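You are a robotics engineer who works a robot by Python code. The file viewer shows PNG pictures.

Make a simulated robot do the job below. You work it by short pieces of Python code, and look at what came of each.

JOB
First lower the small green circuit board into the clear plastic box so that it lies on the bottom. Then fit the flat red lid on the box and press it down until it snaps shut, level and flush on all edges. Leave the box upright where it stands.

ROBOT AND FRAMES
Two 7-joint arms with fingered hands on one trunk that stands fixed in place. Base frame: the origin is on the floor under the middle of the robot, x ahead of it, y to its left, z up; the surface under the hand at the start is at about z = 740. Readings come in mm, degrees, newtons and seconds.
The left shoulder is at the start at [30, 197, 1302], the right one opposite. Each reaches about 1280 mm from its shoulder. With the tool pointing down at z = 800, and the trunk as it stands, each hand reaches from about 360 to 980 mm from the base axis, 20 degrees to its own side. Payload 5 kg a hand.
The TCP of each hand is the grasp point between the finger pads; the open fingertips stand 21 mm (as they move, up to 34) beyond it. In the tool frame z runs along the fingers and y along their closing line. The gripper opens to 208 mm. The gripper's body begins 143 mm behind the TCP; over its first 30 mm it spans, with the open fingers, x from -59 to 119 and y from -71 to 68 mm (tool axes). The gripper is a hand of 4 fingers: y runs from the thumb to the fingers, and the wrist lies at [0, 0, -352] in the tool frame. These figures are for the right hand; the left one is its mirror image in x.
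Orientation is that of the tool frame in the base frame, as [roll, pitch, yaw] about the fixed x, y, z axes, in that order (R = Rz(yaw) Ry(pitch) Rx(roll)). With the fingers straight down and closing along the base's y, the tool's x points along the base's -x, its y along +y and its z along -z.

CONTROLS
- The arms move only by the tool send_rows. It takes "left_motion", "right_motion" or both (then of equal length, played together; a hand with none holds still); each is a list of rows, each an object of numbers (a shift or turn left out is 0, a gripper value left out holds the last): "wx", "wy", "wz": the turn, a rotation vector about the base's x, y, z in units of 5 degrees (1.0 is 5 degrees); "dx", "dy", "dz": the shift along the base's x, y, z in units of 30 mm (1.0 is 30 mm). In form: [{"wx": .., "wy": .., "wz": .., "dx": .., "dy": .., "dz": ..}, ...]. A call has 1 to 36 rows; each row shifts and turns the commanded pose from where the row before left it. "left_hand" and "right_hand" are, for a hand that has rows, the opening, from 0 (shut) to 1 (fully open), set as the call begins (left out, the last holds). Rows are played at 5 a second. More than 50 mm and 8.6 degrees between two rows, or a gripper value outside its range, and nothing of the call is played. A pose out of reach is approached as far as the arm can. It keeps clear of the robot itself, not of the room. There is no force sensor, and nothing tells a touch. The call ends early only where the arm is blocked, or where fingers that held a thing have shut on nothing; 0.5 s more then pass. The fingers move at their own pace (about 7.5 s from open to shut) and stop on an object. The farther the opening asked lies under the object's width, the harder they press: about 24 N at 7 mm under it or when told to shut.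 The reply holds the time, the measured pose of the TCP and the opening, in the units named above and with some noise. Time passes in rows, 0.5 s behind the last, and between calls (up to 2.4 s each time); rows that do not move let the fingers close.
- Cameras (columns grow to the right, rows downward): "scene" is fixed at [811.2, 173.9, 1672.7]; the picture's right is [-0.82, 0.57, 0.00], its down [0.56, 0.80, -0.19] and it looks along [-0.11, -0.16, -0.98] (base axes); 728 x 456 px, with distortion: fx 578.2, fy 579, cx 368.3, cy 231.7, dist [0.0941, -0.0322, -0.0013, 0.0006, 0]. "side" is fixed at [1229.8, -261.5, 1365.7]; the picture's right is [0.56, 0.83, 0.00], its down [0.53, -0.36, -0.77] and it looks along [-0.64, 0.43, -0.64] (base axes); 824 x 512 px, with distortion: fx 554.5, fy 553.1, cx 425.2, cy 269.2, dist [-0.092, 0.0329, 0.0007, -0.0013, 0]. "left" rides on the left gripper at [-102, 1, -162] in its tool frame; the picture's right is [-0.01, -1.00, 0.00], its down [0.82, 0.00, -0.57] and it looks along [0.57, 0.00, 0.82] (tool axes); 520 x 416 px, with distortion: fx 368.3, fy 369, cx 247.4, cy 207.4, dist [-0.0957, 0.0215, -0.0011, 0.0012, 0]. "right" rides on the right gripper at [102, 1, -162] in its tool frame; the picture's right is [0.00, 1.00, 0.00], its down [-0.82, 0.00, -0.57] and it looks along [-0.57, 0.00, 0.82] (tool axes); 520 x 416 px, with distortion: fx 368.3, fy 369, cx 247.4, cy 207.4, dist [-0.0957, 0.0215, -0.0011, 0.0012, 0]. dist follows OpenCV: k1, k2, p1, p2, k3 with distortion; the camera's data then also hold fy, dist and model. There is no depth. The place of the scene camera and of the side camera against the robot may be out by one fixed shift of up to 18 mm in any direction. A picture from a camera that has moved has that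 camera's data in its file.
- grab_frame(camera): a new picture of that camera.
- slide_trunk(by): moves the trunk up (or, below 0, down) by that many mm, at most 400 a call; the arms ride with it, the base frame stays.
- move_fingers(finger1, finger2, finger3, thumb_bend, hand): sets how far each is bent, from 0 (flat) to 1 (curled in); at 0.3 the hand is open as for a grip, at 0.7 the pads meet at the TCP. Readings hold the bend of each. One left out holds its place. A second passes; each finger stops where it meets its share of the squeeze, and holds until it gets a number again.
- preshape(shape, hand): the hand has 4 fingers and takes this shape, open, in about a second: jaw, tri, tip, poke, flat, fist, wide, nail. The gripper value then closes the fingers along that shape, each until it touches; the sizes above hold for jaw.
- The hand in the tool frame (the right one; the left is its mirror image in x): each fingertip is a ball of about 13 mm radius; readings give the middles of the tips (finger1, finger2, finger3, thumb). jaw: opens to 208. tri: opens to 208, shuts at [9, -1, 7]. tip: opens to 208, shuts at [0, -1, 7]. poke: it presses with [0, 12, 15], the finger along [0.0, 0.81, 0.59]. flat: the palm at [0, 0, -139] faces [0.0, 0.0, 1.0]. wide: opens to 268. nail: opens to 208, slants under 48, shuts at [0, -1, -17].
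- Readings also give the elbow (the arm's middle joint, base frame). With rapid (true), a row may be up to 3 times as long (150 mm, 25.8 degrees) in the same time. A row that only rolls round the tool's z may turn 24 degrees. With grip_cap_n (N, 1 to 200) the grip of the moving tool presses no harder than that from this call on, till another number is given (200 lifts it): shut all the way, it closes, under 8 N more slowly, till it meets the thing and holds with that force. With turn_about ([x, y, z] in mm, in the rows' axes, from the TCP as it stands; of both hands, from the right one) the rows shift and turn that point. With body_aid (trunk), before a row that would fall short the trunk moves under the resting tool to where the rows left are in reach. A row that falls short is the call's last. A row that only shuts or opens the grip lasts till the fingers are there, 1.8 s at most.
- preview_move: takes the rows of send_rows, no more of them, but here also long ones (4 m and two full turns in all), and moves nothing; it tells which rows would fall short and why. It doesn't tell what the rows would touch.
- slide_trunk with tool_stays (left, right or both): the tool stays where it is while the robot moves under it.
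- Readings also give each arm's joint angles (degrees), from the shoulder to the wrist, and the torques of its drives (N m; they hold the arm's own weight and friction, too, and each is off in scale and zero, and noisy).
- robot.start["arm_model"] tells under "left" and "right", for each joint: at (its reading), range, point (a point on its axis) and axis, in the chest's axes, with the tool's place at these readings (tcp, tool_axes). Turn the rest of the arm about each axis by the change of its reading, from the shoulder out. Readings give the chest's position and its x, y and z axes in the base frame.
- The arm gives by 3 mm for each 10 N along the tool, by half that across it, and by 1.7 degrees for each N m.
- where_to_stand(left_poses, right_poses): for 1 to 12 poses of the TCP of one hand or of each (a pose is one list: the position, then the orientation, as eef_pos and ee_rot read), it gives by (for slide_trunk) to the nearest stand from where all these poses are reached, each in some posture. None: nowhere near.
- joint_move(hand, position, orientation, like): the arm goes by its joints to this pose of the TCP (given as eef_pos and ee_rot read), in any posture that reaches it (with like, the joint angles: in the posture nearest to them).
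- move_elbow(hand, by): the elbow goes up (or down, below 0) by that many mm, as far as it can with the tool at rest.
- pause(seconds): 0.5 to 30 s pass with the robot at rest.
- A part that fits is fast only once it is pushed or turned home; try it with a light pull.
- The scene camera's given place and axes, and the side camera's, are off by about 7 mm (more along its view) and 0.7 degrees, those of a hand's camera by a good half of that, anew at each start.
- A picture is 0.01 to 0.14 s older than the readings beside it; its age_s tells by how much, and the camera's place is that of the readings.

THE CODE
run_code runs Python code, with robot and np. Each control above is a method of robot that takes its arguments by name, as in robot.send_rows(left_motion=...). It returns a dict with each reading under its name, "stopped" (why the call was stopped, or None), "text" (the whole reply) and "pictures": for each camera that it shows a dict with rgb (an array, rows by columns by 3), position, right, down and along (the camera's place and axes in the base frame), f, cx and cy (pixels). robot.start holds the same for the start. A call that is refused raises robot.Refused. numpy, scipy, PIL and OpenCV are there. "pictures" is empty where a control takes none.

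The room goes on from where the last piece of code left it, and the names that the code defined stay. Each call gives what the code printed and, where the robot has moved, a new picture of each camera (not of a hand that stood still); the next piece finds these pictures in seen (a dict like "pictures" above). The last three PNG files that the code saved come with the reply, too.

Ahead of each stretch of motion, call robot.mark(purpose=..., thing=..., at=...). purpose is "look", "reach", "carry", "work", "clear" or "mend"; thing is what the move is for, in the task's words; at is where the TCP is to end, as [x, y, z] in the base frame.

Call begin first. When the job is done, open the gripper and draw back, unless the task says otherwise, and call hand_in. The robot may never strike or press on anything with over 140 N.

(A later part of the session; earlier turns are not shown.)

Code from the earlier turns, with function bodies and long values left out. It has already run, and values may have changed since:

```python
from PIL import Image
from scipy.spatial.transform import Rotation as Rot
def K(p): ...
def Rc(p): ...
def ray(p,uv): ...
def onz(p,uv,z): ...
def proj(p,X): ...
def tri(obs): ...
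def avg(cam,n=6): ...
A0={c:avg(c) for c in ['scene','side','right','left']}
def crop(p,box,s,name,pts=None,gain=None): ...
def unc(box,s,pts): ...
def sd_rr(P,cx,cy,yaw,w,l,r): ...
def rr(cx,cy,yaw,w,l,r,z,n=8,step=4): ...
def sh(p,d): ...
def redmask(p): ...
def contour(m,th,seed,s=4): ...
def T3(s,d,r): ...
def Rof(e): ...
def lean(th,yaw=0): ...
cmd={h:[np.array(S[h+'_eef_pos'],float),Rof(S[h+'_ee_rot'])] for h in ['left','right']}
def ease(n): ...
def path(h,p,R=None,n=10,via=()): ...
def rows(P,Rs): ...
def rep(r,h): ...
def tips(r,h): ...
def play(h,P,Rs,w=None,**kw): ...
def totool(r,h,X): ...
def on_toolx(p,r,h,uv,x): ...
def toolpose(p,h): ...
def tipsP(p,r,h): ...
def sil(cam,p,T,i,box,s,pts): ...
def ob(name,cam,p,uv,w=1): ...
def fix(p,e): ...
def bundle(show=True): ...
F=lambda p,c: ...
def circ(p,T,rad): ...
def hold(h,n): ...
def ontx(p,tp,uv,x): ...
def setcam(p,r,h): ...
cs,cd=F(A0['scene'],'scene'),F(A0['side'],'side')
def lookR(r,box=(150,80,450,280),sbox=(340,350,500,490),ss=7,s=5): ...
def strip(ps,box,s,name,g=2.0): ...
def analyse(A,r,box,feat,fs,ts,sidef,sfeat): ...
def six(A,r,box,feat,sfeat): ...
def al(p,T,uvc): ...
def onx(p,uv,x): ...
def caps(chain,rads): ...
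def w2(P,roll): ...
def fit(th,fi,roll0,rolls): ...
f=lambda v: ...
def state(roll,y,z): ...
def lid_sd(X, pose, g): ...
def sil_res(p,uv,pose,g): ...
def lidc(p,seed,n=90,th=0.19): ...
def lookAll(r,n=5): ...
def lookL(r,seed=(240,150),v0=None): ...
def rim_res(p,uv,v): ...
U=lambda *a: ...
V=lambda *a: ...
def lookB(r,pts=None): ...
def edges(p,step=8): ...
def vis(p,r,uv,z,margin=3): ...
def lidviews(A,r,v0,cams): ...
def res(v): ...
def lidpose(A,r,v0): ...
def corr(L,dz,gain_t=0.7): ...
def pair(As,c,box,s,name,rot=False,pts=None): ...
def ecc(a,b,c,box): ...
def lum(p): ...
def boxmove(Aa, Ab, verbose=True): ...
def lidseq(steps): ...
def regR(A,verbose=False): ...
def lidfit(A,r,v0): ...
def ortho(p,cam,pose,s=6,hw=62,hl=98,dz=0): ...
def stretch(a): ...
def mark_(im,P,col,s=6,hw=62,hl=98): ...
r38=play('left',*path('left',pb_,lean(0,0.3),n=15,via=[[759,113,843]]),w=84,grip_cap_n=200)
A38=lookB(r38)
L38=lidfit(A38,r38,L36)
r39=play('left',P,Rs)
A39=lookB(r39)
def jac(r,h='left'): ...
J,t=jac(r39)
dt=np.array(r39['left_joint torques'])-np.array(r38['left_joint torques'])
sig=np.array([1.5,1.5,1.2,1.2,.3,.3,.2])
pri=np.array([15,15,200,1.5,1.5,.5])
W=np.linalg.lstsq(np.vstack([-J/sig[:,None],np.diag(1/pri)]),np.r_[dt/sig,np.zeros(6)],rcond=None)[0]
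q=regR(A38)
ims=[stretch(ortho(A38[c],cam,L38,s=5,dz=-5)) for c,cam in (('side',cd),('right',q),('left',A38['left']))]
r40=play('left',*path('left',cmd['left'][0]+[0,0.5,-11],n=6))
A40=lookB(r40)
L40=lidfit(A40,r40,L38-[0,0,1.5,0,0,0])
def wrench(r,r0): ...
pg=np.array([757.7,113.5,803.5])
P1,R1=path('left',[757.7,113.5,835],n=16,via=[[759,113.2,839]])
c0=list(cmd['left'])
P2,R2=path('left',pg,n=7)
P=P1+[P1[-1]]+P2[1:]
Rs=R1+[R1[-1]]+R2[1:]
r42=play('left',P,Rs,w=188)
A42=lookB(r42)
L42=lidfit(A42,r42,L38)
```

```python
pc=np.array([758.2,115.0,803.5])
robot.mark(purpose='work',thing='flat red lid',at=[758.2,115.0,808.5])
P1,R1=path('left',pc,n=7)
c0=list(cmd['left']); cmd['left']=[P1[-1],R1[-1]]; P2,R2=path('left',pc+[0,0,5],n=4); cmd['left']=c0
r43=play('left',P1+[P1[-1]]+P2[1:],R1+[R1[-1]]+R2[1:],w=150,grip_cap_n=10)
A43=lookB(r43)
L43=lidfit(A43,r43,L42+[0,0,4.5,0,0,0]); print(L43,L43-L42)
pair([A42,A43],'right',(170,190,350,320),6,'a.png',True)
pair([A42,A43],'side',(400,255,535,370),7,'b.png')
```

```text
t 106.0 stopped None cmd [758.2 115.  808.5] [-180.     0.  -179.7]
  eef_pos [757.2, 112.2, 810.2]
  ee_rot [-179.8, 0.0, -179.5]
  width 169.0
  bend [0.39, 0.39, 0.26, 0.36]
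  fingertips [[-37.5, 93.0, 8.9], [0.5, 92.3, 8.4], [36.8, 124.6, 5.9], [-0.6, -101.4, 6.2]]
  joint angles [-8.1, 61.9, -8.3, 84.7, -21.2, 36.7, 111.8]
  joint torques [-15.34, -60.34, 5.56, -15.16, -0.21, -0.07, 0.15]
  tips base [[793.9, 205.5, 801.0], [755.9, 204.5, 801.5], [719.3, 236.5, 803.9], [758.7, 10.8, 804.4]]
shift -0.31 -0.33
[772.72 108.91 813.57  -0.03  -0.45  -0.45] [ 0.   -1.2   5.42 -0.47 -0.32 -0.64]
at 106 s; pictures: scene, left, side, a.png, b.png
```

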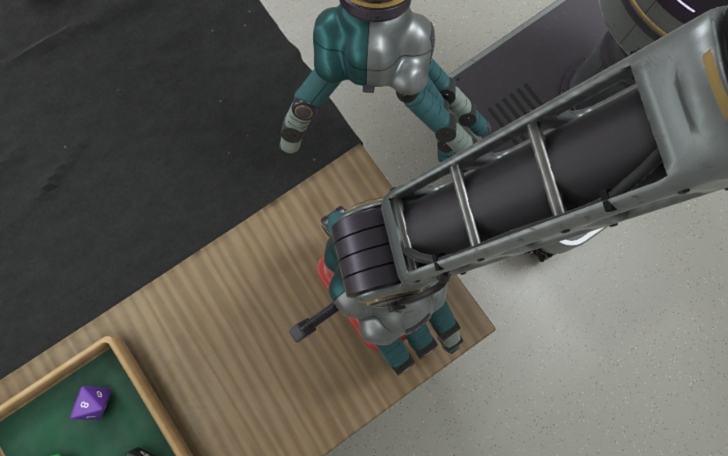

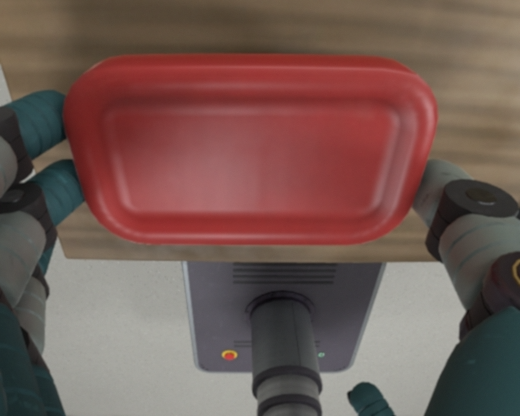

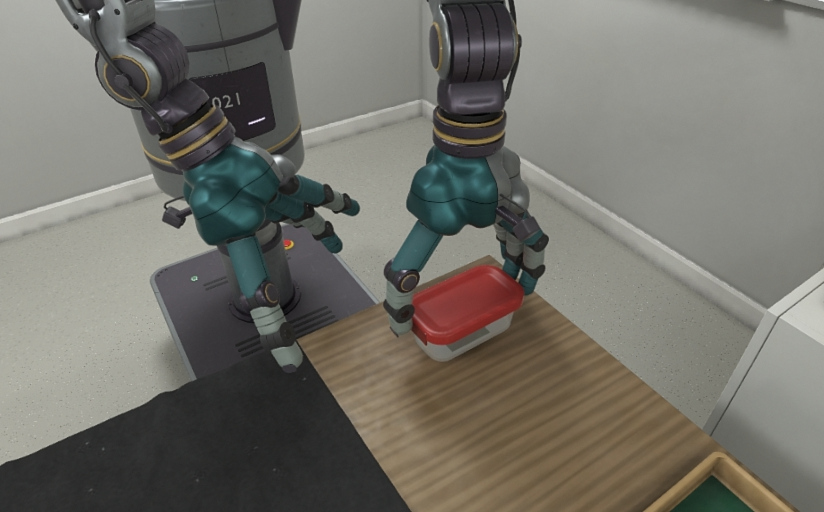

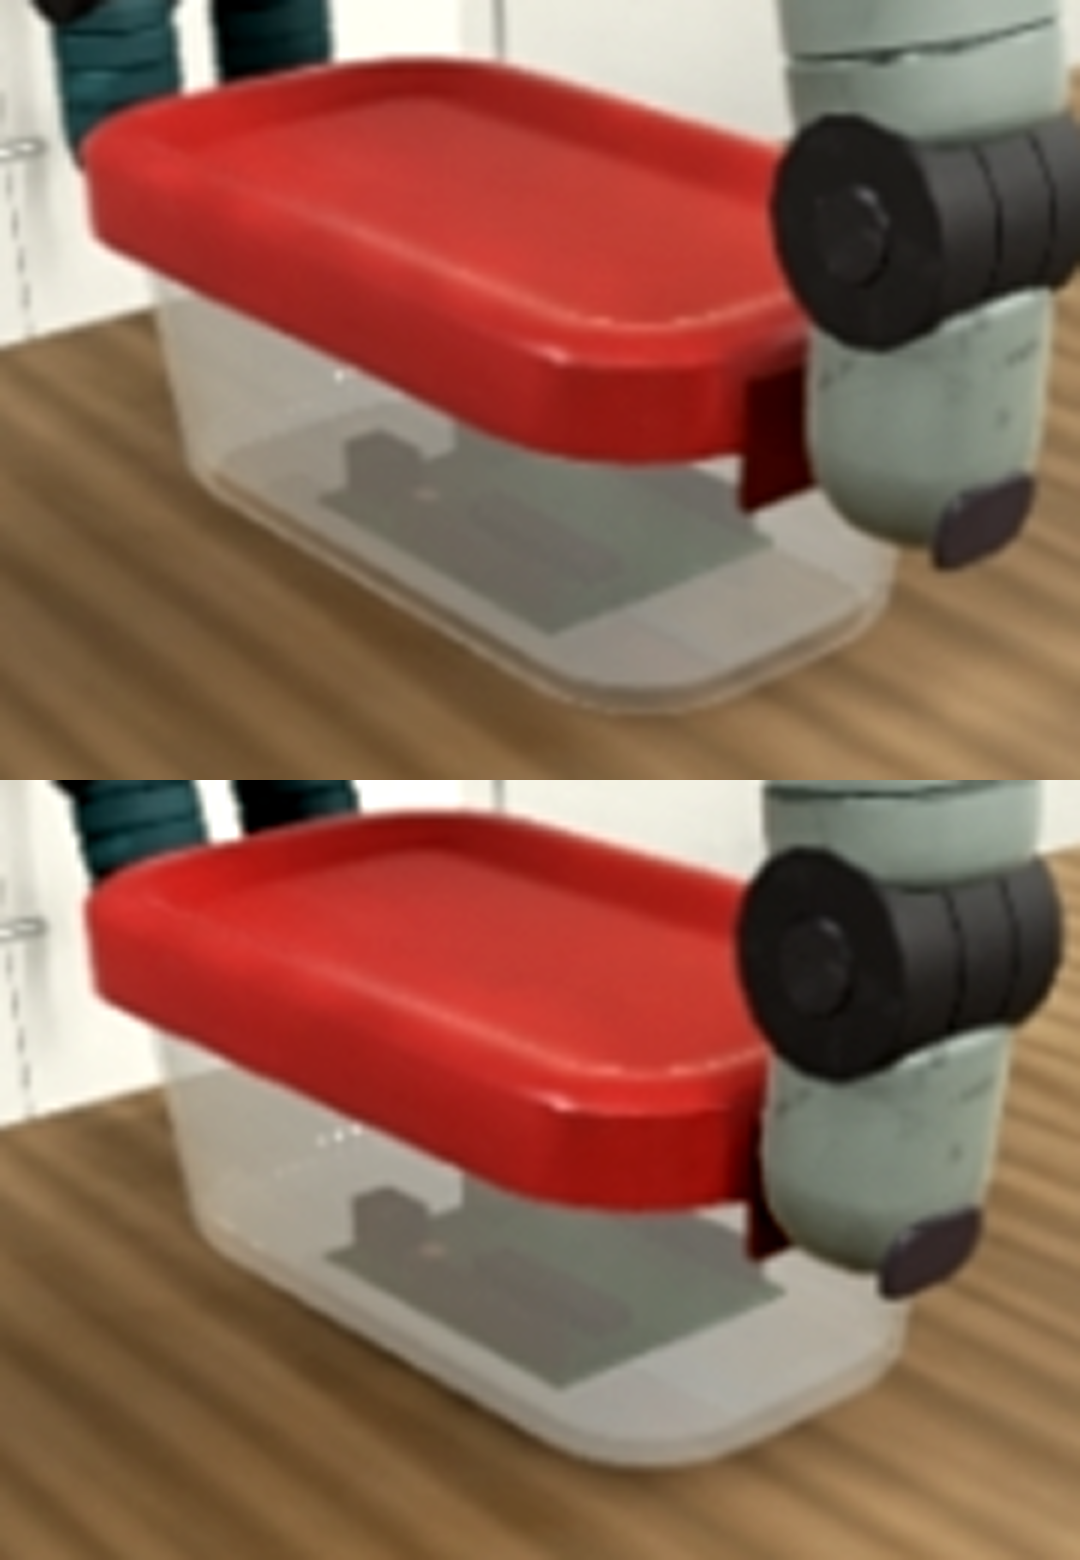

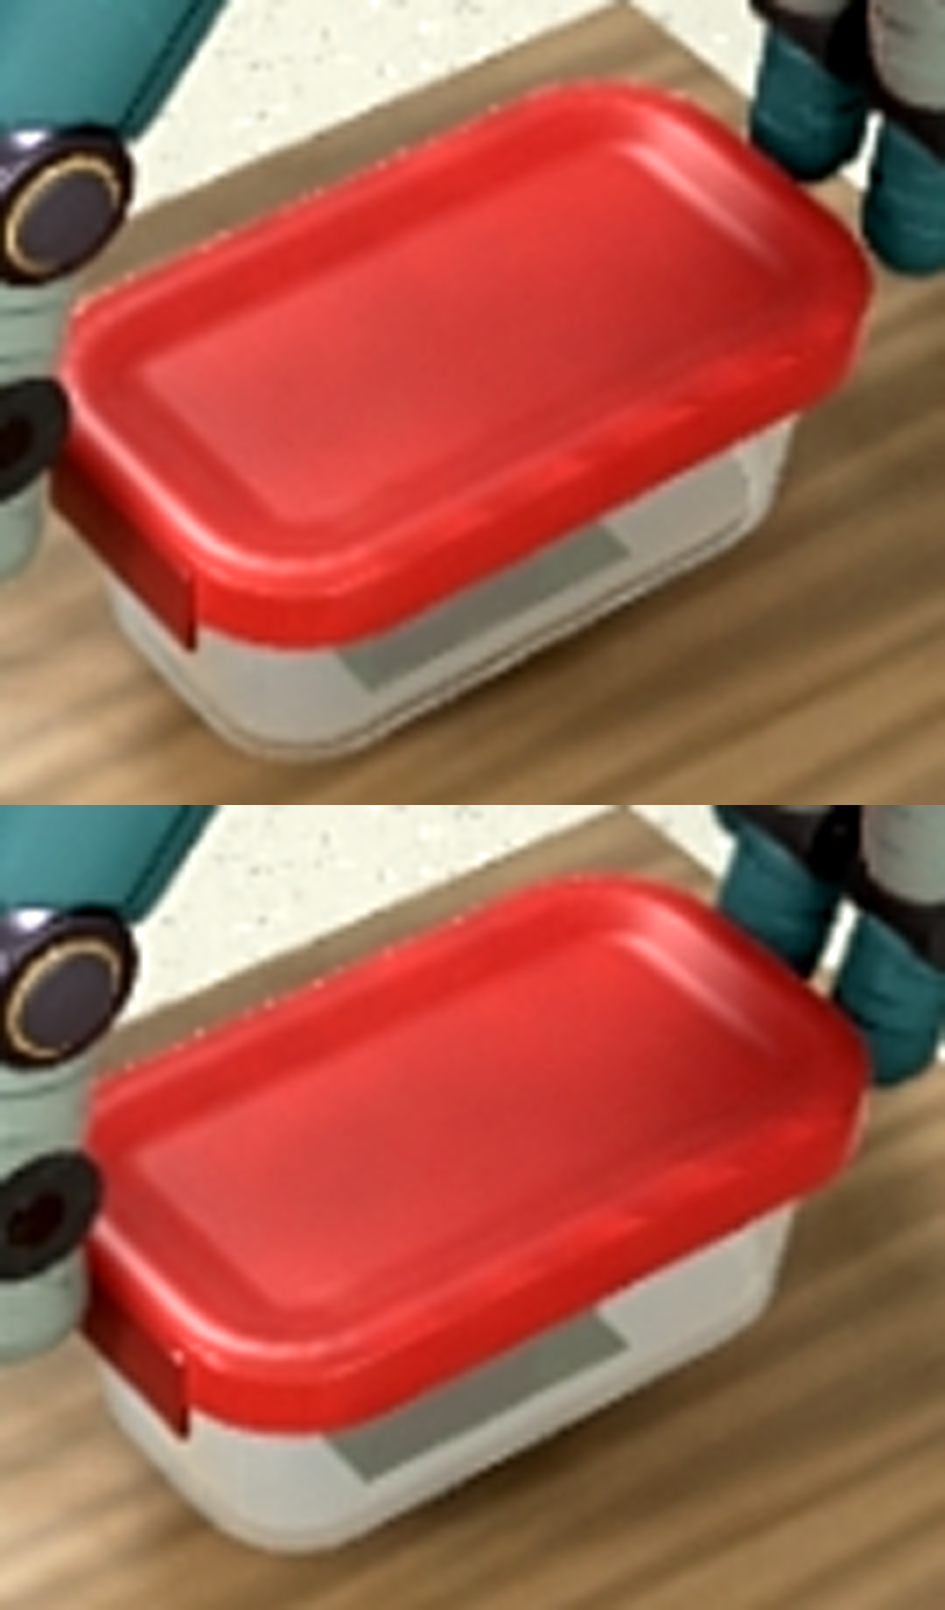

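```python
pd=np.array([758.2,115.3,802.7])
robot.mark(purpose='carry',thing='clear plastic box',at=[float(x) for x in pd])
r44=play('left',*path('left',pd,n=4))
pe=np.array([705,215,945.])
robot.mark(purpose='clear',thing='flat red lid',at=[float(x) for x in pe])
P1,R1=path('left',pd+[0,-1.5,0],n=5)
c0=list(cmd['left']); cmd['left']=[P1[-1],R1[-1]]
P2,R2=path('left',pe,n=14,via=[P1[-1]+[0,0,70],P1[-1]+[0,0,110]]); cmd['left']=c0
print(np.array(P2)[:7])
r45=play('left',P1+P2[1:],R1+R2[1:],w=208)
A45=lookB(r45)
L45=lidfit(A45,r45,L42); print(L45,L45-L42)
ims=[stretch(ortho(a['scene'],cs,np.r_[L45[:2],800,0,0,0],s=4,hw=70,hl=105)) for a in (A0,A45)]
Image.fromarray(np.vstack(ims)).save('c.png')
```

```text
t 106.9 stopped None cmd [758.2 115.3 802.7] [-180.     0.  -179.7]
  eef_pos [758.4, 112.5, 804.4]
  ee_rot [-179.9, -0.1, -179.5]
  width 168.9
  bend [0.39, 0.39, 0.26, 0.36]
  fingertips [[-37.5, 93.0, 8.9], [0.5, 92.3, 8.4], [36.8, 124.6, 5.9], [-0.6, -101.4, 6.2]]
  joint angles [-8.0, 62.5, -8.4, 84.4, -21.2, 36.5, 111.7]
  joint torques [-15.11, -57.62, 4.72, -12.45, -0.27, 0.21, 0.05]
  tips base [[795.1, 205.8, 795.3], [757.1, 204.8, 795.8], [720.5, 236.8, 798.3], [759.9, 11.1, 798.4]]
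[[758.2  113.8  802.7 ]
 [758.2  113.8  805.74]
 [758.19 113.82 814.06]
 [758.11 113.97 826.28]
 [757.79 114.59 840.97]
 [756.88 116.31 856.83]
 [754.96 119.97 872.77]]
t 112.4 stopped None cmd [705. 215. 945.] [-180.     0.  -179.7]
  eef_pos [704.1, 214.9, 948.0]
  ee_rot [-179.9, 0.1, -179.8]
  width 207.5
  bend [0.3, 0.3, 0.0, 0.3]
  fingertips [[-37.7, 116.7, 7.8], [-0.2, 116.8, 8.0], [37.1, 163.4, -19.5], [0.4, -120.4, 5.3]]
  joint angles [-5.2, 42.9, -9.0, 98.1, -21.5, 40.5, 105.4]
  joint torques [-14.46, -52.38, 5.74, -14.22, -0.39, 0.08, -0.04]
  tips base [[741.4, 331.7, 940.1], [703.9, 331.7, 939.8], [666.4, 378.2, 967.2], [704.1, 94.5, 942.9]]
shift -0.39 -0.21
[772.92 108.85 807.87   0.37  -0.06   0.05] [ 0.2  -1.26 -0.28 -0.07  0.06 -0.14]
at 112 s; pictures: scene, left, side, a.png, b.png, c.png
```

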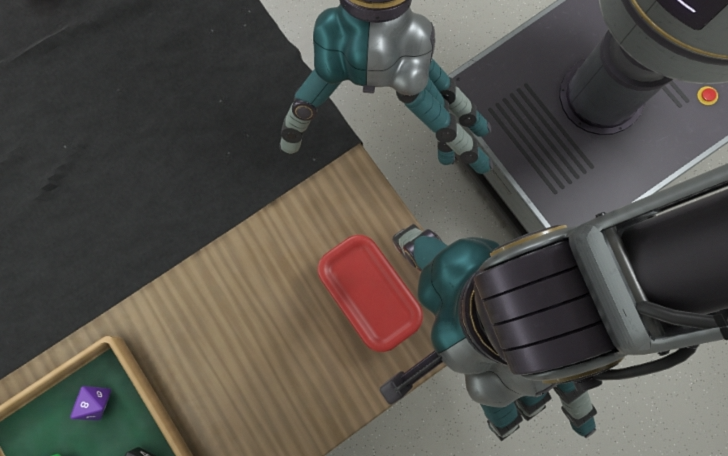

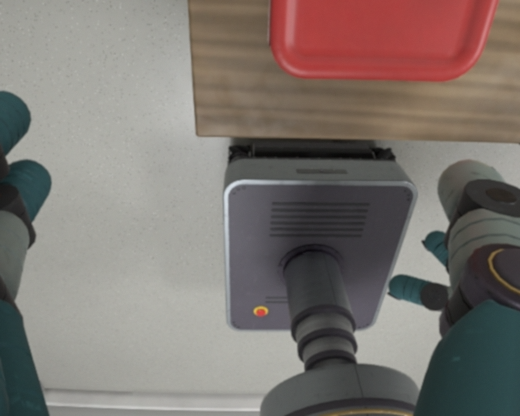

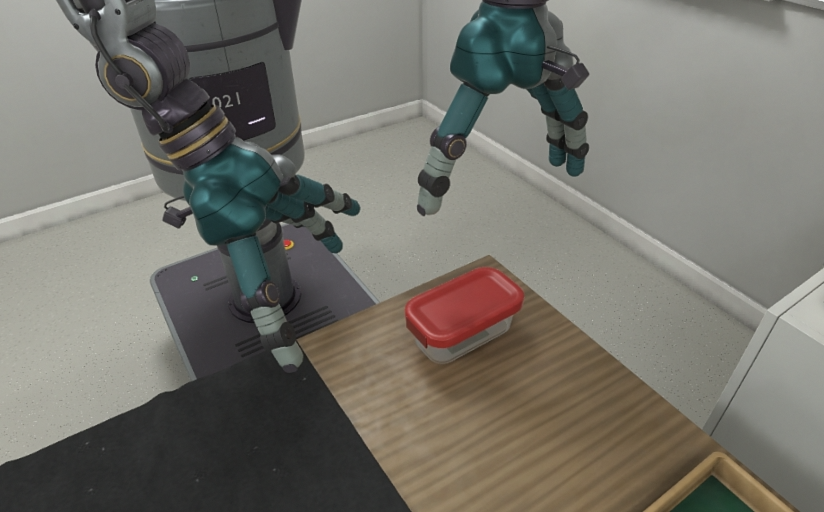

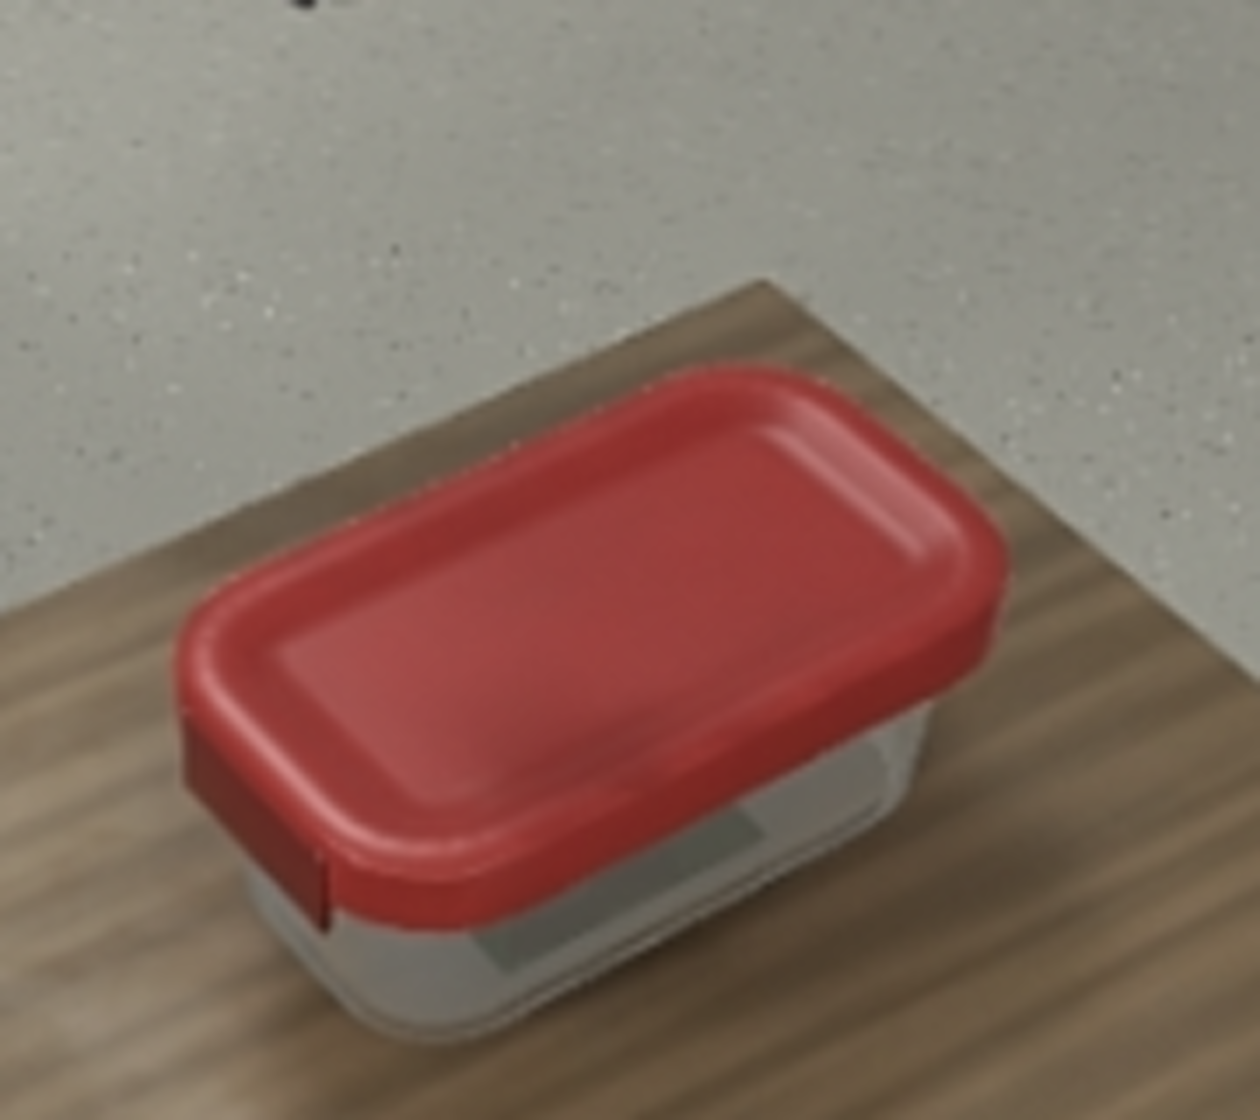

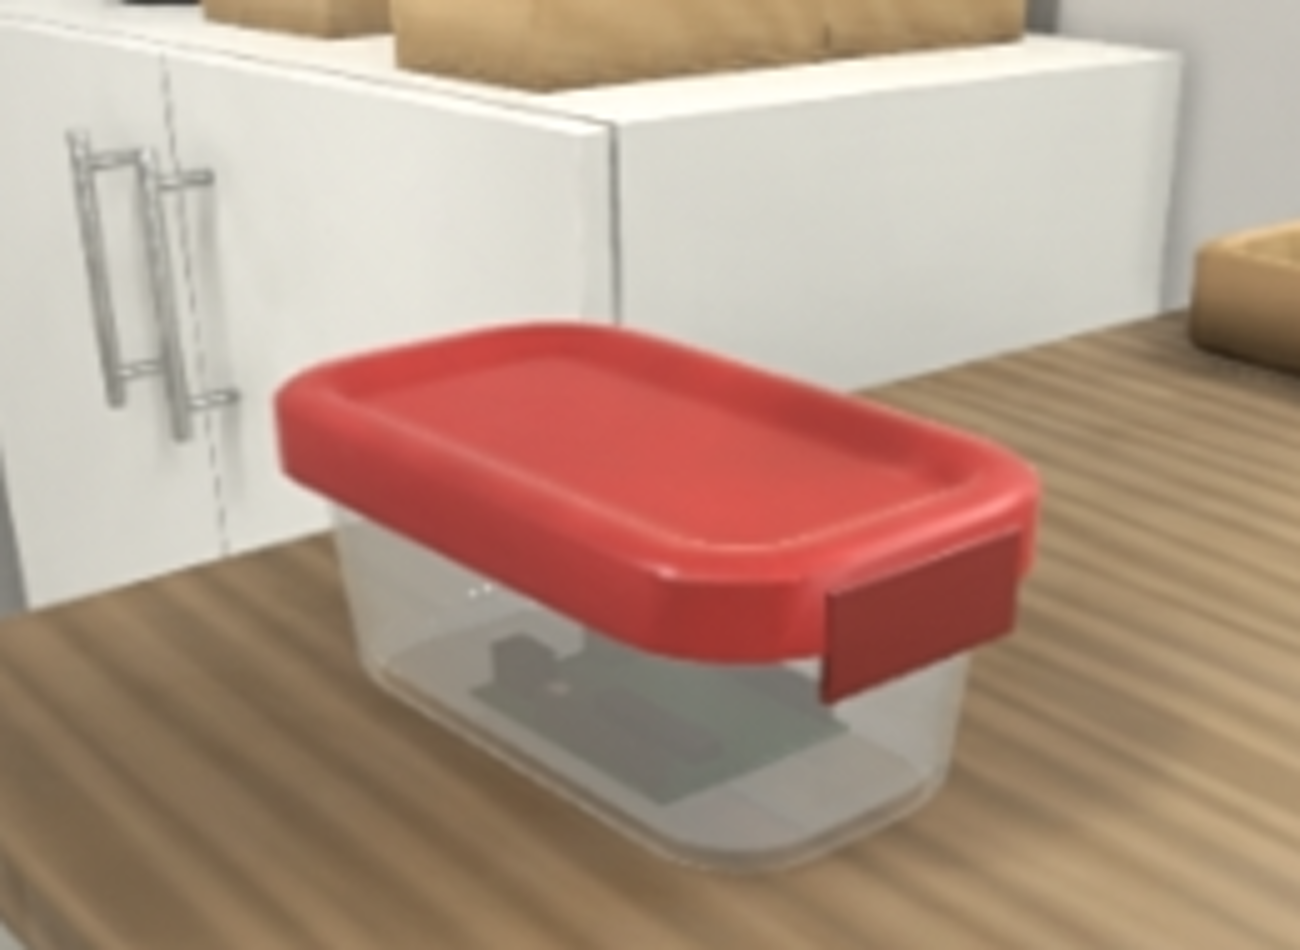

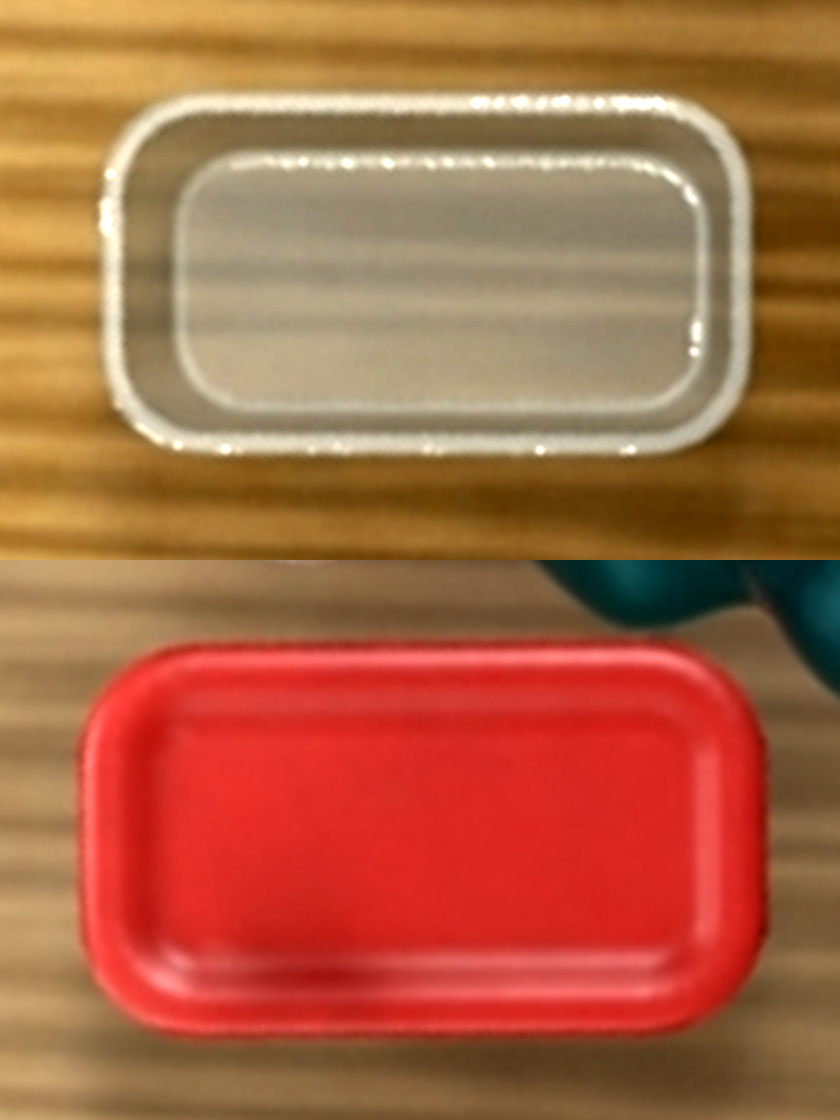

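Request:
hand_in()

```text
Handed in.
```

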